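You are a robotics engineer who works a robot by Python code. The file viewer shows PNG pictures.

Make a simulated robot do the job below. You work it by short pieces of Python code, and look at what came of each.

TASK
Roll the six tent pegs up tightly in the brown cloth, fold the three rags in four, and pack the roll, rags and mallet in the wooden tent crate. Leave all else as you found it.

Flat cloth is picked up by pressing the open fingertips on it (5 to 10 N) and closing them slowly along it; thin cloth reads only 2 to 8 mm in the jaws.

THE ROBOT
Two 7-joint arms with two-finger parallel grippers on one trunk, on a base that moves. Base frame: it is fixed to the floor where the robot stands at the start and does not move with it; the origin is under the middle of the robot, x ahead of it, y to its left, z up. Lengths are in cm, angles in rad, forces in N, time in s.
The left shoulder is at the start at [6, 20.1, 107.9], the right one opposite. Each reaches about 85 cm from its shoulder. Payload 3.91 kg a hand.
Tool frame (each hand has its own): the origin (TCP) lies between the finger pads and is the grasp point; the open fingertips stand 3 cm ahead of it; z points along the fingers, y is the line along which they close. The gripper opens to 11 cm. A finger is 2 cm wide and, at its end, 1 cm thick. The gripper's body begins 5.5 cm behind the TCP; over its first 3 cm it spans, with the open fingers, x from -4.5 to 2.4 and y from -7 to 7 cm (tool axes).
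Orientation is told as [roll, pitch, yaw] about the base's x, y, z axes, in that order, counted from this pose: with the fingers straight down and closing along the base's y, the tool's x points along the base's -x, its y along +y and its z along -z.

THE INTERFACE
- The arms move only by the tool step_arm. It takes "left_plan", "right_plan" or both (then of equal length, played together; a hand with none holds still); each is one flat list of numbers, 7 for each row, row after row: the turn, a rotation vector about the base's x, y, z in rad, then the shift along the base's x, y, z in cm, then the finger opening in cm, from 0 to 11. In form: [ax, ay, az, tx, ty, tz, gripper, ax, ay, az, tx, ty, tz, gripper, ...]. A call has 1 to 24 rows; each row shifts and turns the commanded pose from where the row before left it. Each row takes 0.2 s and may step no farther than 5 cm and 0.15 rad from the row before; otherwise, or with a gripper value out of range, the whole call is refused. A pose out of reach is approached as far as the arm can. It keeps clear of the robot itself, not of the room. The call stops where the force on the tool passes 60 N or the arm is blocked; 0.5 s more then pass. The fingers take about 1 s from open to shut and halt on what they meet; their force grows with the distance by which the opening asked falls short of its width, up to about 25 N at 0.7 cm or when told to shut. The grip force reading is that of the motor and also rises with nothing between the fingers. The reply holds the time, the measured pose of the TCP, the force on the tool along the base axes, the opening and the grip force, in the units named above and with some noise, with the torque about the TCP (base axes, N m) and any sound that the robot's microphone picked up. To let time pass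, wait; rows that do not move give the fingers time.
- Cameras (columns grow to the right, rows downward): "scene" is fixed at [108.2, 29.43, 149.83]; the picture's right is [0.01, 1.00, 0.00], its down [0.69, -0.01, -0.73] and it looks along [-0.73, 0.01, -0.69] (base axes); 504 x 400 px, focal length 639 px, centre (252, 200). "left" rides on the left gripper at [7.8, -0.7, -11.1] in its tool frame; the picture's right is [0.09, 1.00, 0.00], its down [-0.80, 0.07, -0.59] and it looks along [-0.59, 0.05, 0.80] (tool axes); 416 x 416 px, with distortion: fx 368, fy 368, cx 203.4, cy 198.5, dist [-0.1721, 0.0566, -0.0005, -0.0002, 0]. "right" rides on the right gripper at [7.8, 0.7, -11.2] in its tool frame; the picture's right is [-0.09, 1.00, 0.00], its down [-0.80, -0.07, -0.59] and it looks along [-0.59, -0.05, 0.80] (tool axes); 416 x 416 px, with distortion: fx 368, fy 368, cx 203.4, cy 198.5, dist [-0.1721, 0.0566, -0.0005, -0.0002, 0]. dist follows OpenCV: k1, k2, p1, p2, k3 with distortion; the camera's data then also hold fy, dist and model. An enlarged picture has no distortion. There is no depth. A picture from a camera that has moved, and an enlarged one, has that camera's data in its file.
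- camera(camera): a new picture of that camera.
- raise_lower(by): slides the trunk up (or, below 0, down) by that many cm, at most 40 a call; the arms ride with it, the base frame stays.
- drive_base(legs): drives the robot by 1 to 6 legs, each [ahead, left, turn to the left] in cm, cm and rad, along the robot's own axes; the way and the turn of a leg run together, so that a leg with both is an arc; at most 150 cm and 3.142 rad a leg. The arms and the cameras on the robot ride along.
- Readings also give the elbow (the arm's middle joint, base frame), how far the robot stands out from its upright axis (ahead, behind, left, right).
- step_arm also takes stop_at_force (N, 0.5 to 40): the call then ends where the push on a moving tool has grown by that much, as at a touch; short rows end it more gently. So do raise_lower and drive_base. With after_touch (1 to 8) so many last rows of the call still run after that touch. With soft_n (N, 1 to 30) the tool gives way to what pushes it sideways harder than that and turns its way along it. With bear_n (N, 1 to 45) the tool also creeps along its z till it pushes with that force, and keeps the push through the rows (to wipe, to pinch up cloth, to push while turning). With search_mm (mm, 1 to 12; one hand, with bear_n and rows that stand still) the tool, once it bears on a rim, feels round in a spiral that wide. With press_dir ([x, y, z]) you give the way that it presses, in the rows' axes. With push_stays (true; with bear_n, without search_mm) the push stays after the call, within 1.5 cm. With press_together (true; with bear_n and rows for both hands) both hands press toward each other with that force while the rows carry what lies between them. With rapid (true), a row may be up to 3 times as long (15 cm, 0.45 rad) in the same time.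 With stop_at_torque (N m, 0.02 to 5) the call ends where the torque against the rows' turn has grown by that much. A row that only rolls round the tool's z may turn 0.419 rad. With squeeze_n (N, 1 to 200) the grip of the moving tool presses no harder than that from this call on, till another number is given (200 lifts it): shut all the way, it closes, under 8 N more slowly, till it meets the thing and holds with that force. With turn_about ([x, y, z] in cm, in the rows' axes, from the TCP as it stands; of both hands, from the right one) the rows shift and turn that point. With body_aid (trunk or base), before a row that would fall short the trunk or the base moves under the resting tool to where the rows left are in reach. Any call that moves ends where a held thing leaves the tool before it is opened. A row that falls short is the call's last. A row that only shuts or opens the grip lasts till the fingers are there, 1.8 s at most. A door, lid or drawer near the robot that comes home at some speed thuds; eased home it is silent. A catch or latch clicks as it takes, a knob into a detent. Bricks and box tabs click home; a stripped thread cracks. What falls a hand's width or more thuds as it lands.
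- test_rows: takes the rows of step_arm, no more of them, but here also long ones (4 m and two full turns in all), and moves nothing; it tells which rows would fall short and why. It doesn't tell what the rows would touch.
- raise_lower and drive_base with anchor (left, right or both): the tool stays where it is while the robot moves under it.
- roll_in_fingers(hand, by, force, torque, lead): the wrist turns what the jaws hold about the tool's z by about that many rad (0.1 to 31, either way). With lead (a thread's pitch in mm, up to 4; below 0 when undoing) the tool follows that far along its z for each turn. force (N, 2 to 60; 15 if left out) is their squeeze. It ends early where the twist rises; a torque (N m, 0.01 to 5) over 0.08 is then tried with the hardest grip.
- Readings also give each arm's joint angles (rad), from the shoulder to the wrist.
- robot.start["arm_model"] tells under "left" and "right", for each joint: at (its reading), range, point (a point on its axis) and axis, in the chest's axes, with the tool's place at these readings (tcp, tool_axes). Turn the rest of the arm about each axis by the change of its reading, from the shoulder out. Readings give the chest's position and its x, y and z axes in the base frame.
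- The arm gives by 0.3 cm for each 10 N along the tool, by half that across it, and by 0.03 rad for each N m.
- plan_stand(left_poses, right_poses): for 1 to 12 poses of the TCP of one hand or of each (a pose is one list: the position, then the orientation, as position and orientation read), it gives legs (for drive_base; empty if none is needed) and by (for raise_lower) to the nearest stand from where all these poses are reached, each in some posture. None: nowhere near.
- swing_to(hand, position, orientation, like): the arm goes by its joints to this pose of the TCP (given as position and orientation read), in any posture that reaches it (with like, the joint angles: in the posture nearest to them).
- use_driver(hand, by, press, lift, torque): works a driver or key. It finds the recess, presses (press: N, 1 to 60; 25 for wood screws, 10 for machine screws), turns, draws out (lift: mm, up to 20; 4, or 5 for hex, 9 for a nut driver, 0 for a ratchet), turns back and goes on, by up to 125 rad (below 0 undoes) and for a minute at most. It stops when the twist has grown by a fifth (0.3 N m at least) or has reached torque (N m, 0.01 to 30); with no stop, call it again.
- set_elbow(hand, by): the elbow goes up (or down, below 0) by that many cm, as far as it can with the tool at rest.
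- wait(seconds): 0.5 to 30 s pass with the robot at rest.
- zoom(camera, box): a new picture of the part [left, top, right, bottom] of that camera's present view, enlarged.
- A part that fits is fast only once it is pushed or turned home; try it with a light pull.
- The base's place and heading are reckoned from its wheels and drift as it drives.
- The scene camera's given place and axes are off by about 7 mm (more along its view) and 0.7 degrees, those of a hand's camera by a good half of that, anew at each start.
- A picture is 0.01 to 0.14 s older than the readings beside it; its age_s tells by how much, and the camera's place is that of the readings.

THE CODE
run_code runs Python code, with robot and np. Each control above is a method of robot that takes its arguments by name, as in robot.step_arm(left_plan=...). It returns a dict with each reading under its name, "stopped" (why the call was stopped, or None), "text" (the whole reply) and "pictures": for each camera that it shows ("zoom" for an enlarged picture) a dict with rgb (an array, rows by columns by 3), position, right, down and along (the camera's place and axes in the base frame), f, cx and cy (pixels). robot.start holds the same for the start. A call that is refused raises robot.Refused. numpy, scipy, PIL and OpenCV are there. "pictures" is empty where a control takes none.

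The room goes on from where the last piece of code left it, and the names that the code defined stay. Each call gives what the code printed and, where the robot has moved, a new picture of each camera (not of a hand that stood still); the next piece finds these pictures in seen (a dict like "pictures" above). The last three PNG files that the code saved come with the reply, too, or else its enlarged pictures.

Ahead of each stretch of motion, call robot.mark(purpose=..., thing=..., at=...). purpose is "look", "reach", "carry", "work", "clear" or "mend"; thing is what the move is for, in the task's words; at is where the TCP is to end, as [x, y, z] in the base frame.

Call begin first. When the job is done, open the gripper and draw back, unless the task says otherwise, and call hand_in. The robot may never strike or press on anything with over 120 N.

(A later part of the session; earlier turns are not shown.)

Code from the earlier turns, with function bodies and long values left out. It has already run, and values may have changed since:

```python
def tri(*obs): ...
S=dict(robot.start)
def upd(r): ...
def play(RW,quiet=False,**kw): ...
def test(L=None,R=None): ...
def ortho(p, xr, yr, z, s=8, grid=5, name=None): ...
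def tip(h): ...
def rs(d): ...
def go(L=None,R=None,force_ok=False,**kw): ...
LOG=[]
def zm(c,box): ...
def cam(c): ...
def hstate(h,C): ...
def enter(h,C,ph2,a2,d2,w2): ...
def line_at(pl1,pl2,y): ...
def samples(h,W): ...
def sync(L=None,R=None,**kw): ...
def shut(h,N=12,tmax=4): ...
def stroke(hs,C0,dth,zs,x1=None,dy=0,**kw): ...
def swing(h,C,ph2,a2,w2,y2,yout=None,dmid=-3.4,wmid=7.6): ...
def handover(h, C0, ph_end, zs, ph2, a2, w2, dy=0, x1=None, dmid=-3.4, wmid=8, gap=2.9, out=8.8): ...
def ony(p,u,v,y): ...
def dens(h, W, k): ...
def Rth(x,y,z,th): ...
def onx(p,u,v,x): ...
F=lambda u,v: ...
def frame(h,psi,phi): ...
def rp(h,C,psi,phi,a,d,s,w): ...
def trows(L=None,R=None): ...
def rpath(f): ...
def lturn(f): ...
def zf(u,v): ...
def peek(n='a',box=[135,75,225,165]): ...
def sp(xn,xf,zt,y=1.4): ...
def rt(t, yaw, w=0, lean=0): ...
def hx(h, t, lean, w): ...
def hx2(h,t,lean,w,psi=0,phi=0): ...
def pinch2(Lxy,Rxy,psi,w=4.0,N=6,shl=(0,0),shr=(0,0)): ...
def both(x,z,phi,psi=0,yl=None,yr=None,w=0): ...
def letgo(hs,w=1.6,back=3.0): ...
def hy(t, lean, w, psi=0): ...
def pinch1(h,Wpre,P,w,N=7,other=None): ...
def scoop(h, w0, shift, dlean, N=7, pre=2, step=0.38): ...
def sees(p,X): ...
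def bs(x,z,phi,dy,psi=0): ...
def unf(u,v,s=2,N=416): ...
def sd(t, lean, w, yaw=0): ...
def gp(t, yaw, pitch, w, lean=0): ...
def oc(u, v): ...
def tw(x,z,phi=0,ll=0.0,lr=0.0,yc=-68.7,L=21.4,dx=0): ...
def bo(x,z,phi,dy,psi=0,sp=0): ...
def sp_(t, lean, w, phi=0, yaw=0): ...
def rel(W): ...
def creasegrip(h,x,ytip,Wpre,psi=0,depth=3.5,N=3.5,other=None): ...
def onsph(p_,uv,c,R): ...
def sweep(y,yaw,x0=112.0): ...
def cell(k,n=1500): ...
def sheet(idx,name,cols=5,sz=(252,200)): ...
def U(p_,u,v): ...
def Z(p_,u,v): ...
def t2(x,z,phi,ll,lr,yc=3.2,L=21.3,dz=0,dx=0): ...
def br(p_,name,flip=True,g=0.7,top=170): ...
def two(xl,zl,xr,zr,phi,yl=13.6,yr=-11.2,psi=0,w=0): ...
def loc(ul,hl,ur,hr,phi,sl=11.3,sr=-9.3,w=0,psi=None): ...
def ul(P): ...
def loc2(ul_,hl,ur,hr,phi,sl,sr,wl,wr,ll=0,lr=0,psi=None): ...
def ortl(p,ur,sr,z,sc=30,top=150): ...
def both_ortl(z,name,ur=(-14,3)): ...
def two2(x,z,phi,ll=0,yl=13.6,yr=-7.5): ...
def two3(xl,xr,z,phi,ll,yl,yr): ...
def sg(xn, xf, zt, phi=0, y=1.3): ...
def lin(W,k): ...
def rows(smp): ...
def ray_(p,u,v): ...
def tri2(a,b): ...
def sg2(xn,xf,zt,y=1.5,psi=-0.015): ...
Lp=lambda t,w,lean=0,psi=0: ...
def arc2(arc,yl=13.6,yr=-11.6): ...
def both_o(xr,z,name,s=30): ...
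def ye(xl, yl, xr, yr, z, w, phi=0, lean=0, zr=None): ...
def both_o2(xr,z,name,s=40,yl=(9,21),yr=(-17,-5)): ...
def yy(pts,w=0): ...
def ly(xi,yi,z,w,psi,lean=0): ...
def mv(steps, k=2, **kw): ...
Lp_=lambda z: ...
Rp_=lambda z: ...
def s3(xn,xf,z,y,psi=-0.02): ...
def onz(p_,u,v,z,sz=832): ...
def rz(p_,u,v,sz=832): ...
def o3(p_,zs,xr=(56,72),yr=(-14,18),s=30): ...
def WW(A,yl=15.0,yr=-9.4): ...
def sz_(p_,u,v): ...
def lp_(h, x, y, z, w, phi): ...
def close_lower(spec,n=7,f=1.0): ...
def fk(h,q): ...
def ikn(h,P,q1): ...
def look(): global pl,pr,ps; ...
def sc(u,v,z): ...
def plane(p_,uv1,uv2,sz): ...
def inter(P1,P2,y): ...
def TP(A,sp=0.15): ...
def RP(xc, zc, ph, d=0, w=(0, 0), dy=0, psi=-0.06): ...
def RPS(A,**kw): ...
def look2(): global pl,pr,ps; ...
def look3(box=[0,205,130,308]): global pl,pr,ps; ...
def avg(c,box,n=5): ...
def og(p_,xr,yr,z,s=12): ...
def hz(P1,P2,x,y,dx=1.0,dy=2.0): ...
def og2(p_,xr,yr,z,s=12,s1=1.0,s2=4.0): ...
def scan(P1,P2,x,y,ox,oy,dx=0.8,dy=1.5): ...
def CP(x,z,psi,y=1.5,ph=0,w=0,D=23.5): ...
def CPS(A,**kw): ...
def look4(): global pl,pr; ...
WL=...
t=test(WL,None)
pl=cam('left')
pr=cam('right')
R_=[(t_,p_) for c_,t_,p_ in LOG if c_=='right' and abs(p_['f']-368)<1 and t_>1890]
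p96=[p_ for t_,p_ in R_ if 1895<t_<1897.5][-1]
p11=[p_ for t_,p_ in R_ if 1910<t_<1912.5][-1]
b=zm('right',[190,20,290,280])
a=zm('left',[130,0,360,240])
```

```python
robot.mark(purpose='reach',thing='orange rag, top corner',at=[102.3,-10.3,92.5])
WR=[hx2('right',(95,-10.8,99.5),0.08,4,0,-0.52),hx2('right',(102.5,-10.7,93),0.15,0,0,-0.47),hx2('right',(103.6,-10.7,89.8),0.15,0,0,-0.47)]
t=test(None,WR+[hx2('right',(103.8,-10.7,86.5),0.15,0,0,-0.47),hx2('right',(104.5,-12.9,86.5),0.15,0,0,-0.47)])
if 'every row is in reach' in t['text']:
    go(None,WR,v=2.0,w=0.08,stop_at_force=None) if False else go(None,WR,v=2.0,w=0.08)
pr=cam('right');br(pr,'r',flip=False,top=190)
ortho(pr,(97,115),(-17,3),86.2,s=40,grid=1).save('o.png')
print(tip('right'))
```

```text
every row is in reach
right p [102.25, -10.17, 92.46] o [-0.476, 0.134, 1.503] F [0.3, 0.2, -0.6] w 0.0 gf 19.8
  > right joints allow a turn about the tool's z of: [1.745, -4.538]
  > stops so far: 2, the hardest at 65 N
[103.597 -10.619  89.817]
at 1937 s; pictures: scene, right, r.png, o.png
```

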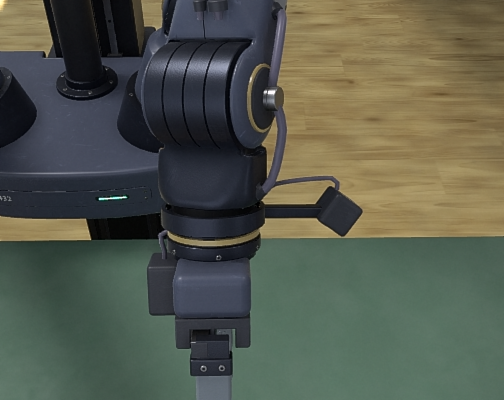

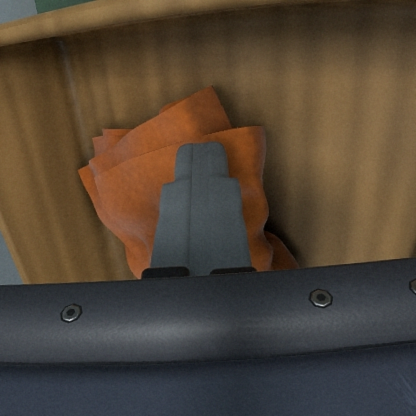

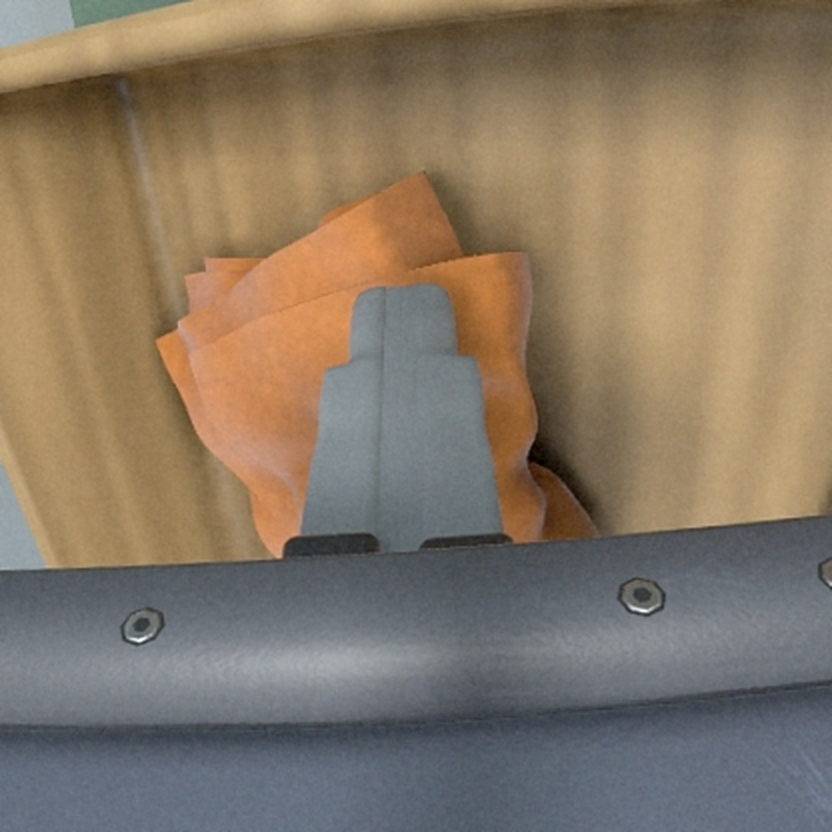

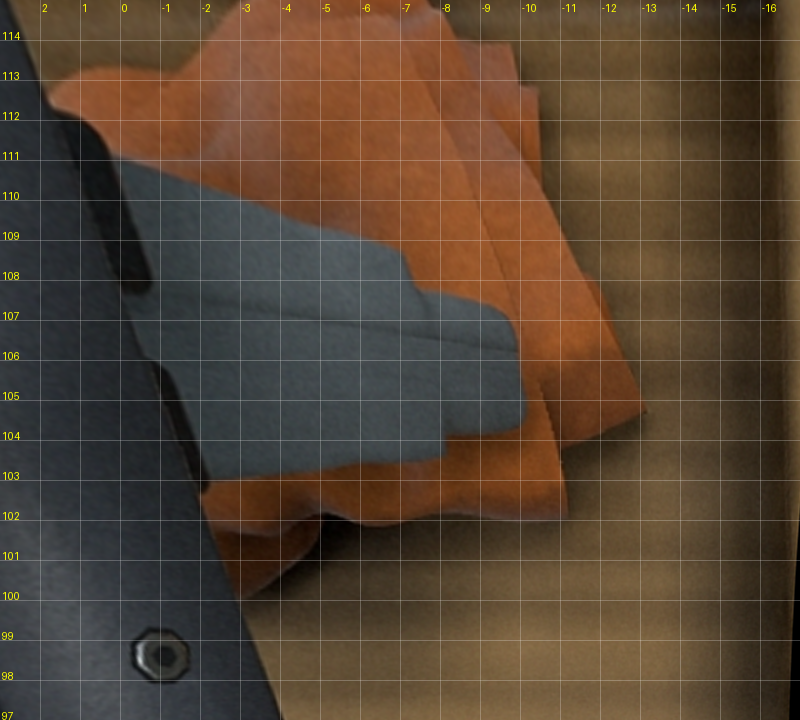

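```python
robot.mark(purpose='work',thing='orange rag, top corner',at=[103.1,-12.2,89.3])
go(None,[hx2('right',(103.85,-10.75,87.4),0.15,0,0,-0.47)],v=0.9,stop_at_force=3,quiet=True)
go(None,[hx2('right',(103.85,-10.75,86.3),0.15,0,0,-0.47)],v=0.2,stop_at_force=1.5)
print(tip('right'))
z0=tip('right')[2]
if z0<87.2:
    r=play({'right':[[0,0,0,0,0,-0.06,0]]+[[0,0,0,0.1,-0.3,0,0]]*7+[[0]*7]})
pr=cam('right');br(pr,'r',flip=False,top=190)
print(tip('right'))
```

```text
right p [102.55, -10.3, 89.33] o [-0.476, 0.134, 1.503] F [0.1, -0.6, 0.7] w 0.0 gf 19.0
STOPPED: stopped in row 6 (right hand): the force on the tool changed by as much as was asked; the commanded pose now lies on the row's line, as far along as the tool got
  > right joints allow a turn about the tool's z of: [1.571, -4.538]
  > stops so far: 2, the hardest at 65 N
  > stopped in row 6 (right hand): the force on the tool changed by as much as was asked; the commanded pose now lies on the row's line, as far along as the tool got
[103.897 -10.749  86.687]
right p [103.17, -12.41, 89.35] o [-0.468, 0.134, 1.504] F [0.6, 0.2, 0.4] w 0.0 gf 19.7
  > right joints allow a turn about the tool's z of: [1.745, -4.538]
  > stops so far: 2, the hardest at 65 N
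[104.496 -12.857  86.697]
at 1942 s; pictures: scene, right, r.png
```

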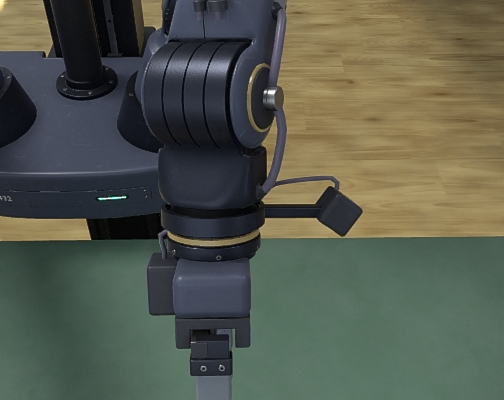

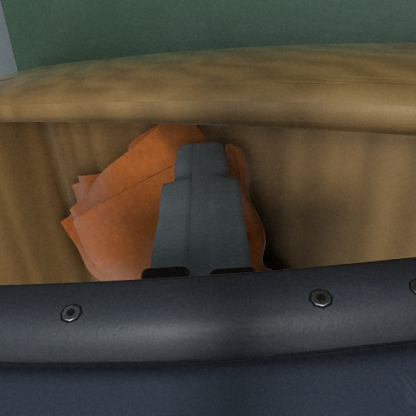

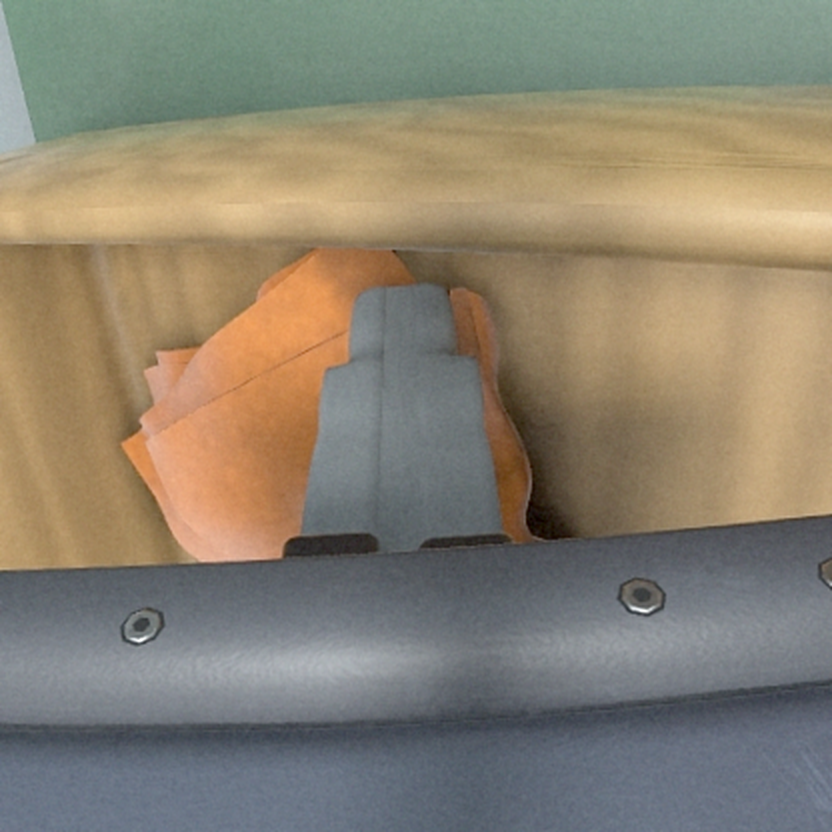

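```python
robot.mark(purpose='clear',thing='orange rag',at=[95,-10,101])
go(None,[hx2('right',(104.2,-12.6,89.5),0.15,0,0,-0.47),hx2('right',(98,-9.5,97.5),0.05,9,0,-0.42)],v=1.6,w=0.08)
pr=cam('right');br(pr,'r',flip=False,top=190)
ortho(pr,(96,116),(-18,5),86.5,s=38,grid=1).save('o.png')
print(tip('right'))
```

```text
right p [96.77, -9.28, 100.18] o [-0.424, 0.047, 1.545] F [0.6, -0.1, -0.1] w 9.02 gf 0.0
  > right joints allow a turn about the tool's z of: [1.92, -4.538]
  > stops so far: 2, the hardest at 65 N
[98.001 -9.44  97.449]
at 1944 s; pictures: scene, right, r.png, o.png
```

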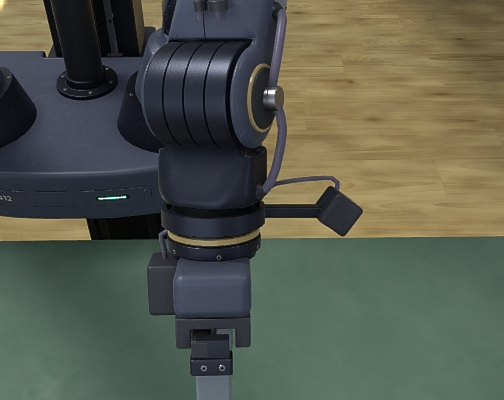

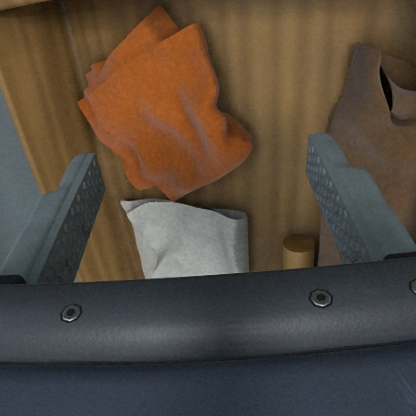

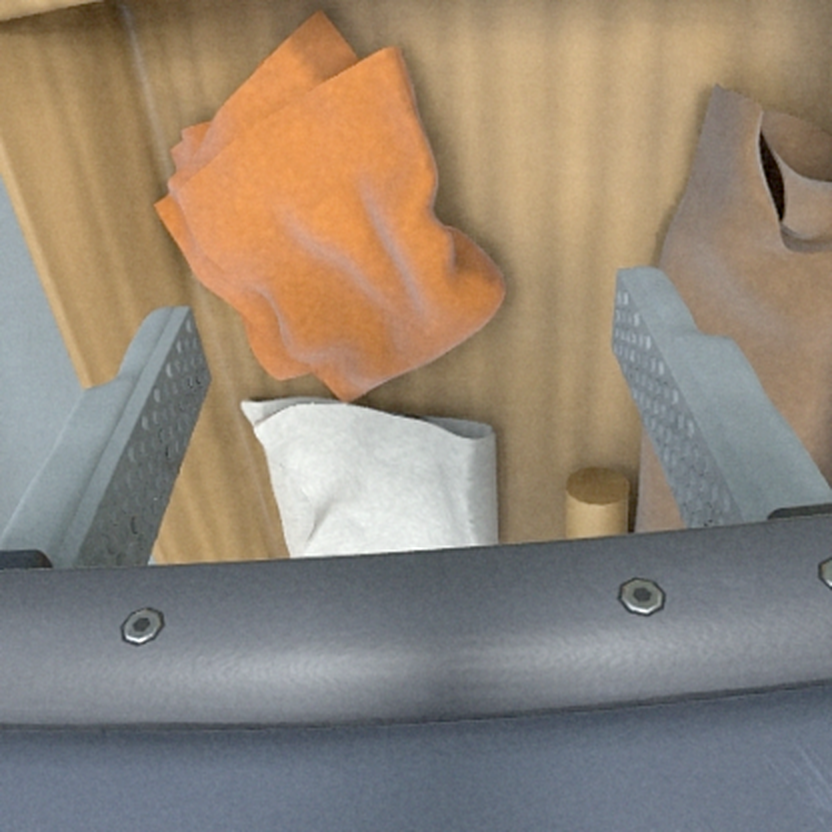

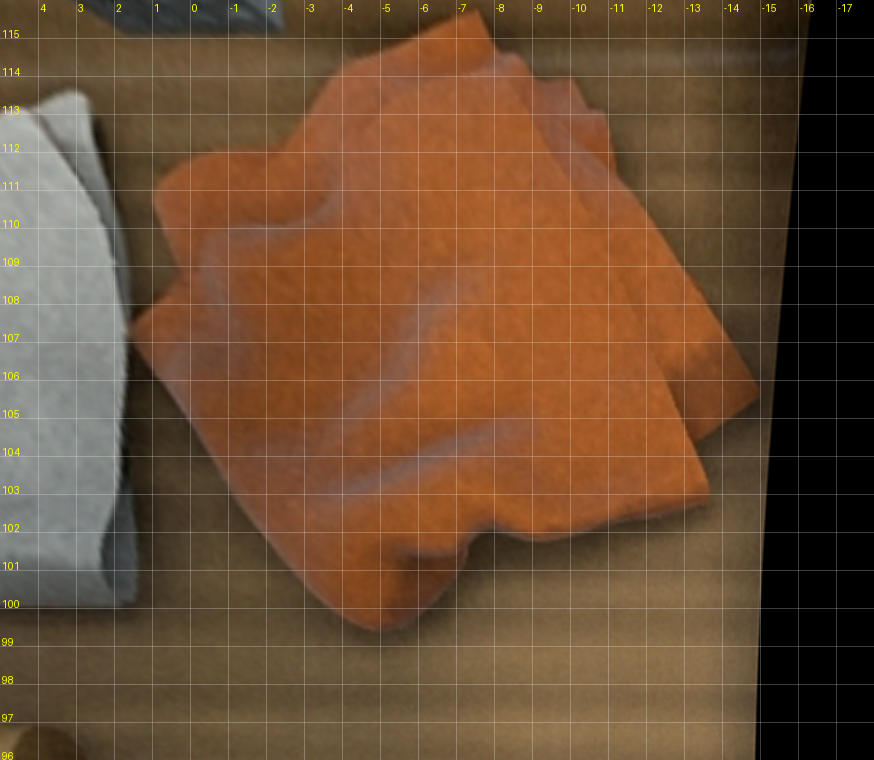

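```python
robot.mark(purpose='clear',thing='crate',at=[81,-12,108])
go(None,[hx2('right',(91,-10.5,103),0,10.5,0,-0.48),hx2('right',(83.5,-12,106),0,10.5,0,-0.52)],v=2.5,w=0.08)
r=upd(robot.wait(seconds=2))
pl=cam('left');br(pl,'l',flip=False);pr=cam('right');br(pr,'r',flip=False)
print(tip('left'),tip('right'),S['left_gripper_width'],S['right_gripper_width'],S['left_contact_force'],S['right_contact_force'])
```

```text
right p [82.08, -11.98, 108.67] o [-0.522, -0.002, 1.574] F [0.4, -0.2, -0.2] w 10.5 gf 0.1
  > right joints allow a turn about the tool's z of: [2.269, -4.363]
  > stops so far: 2, the hardest at 65 N
[ 84.046  26.999 105.996] [ 83.576 -11.98  106.07 ] 10.47 10.5 [1.8, 0.3, -0.2] [0.2, -0.1, -0.3]
at 1948 s; pictures: scene, right, l.png, r.png
```

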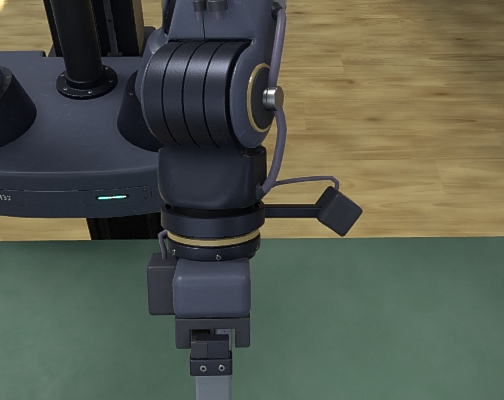

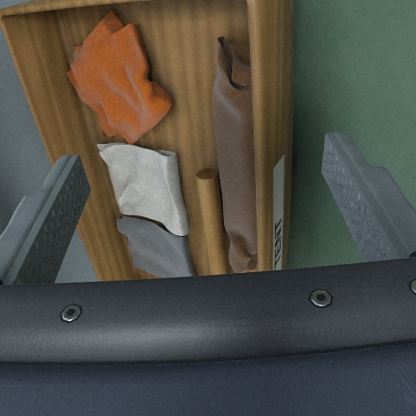

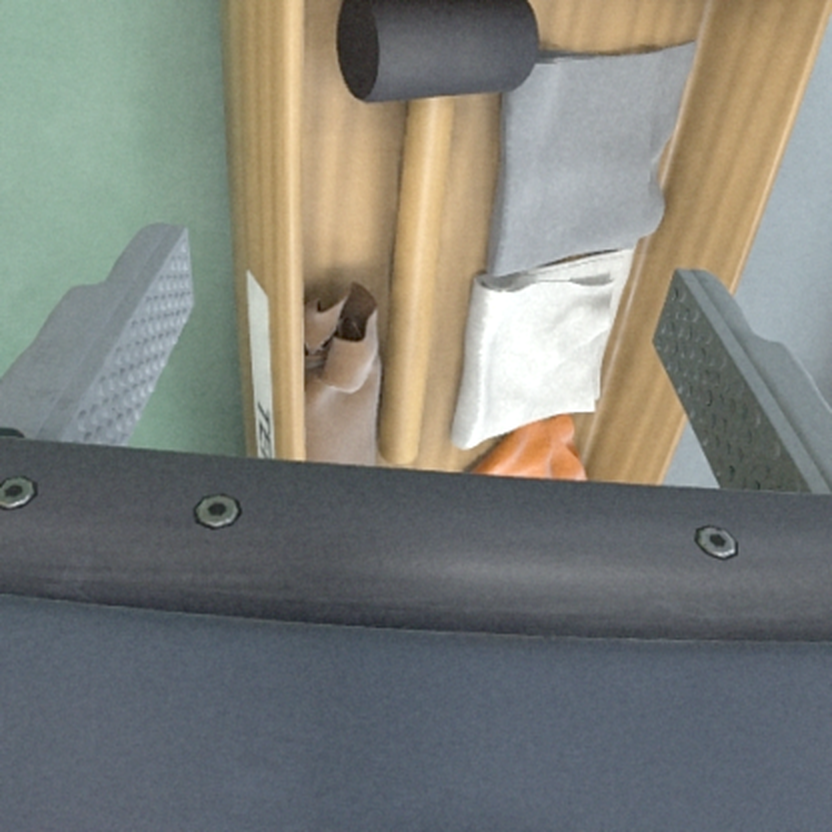

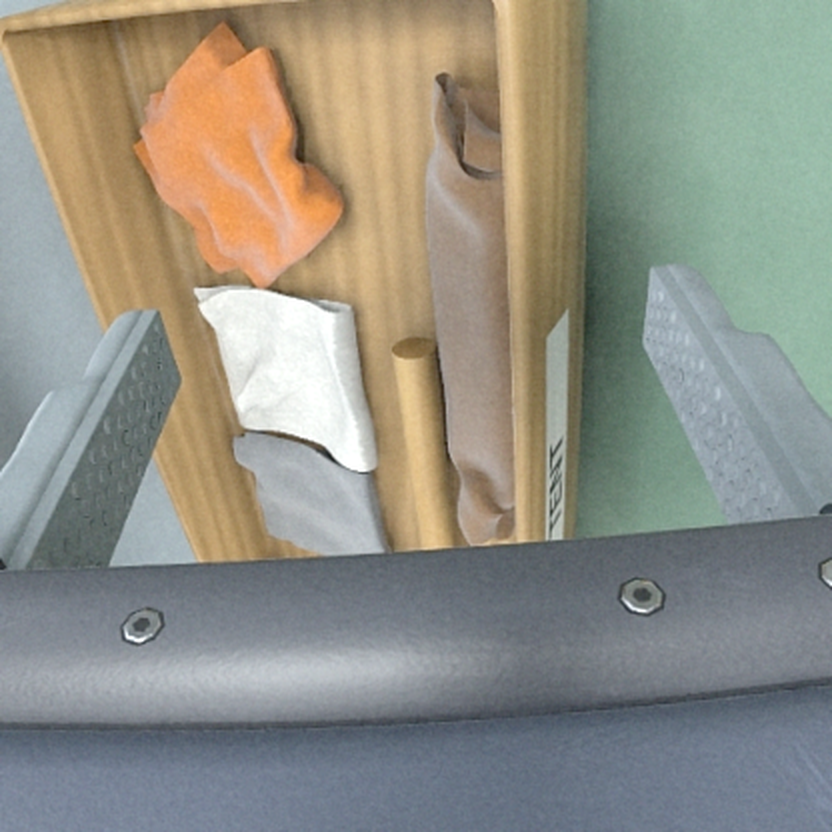

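Request:
hand_in()

```text
Handed in.
```

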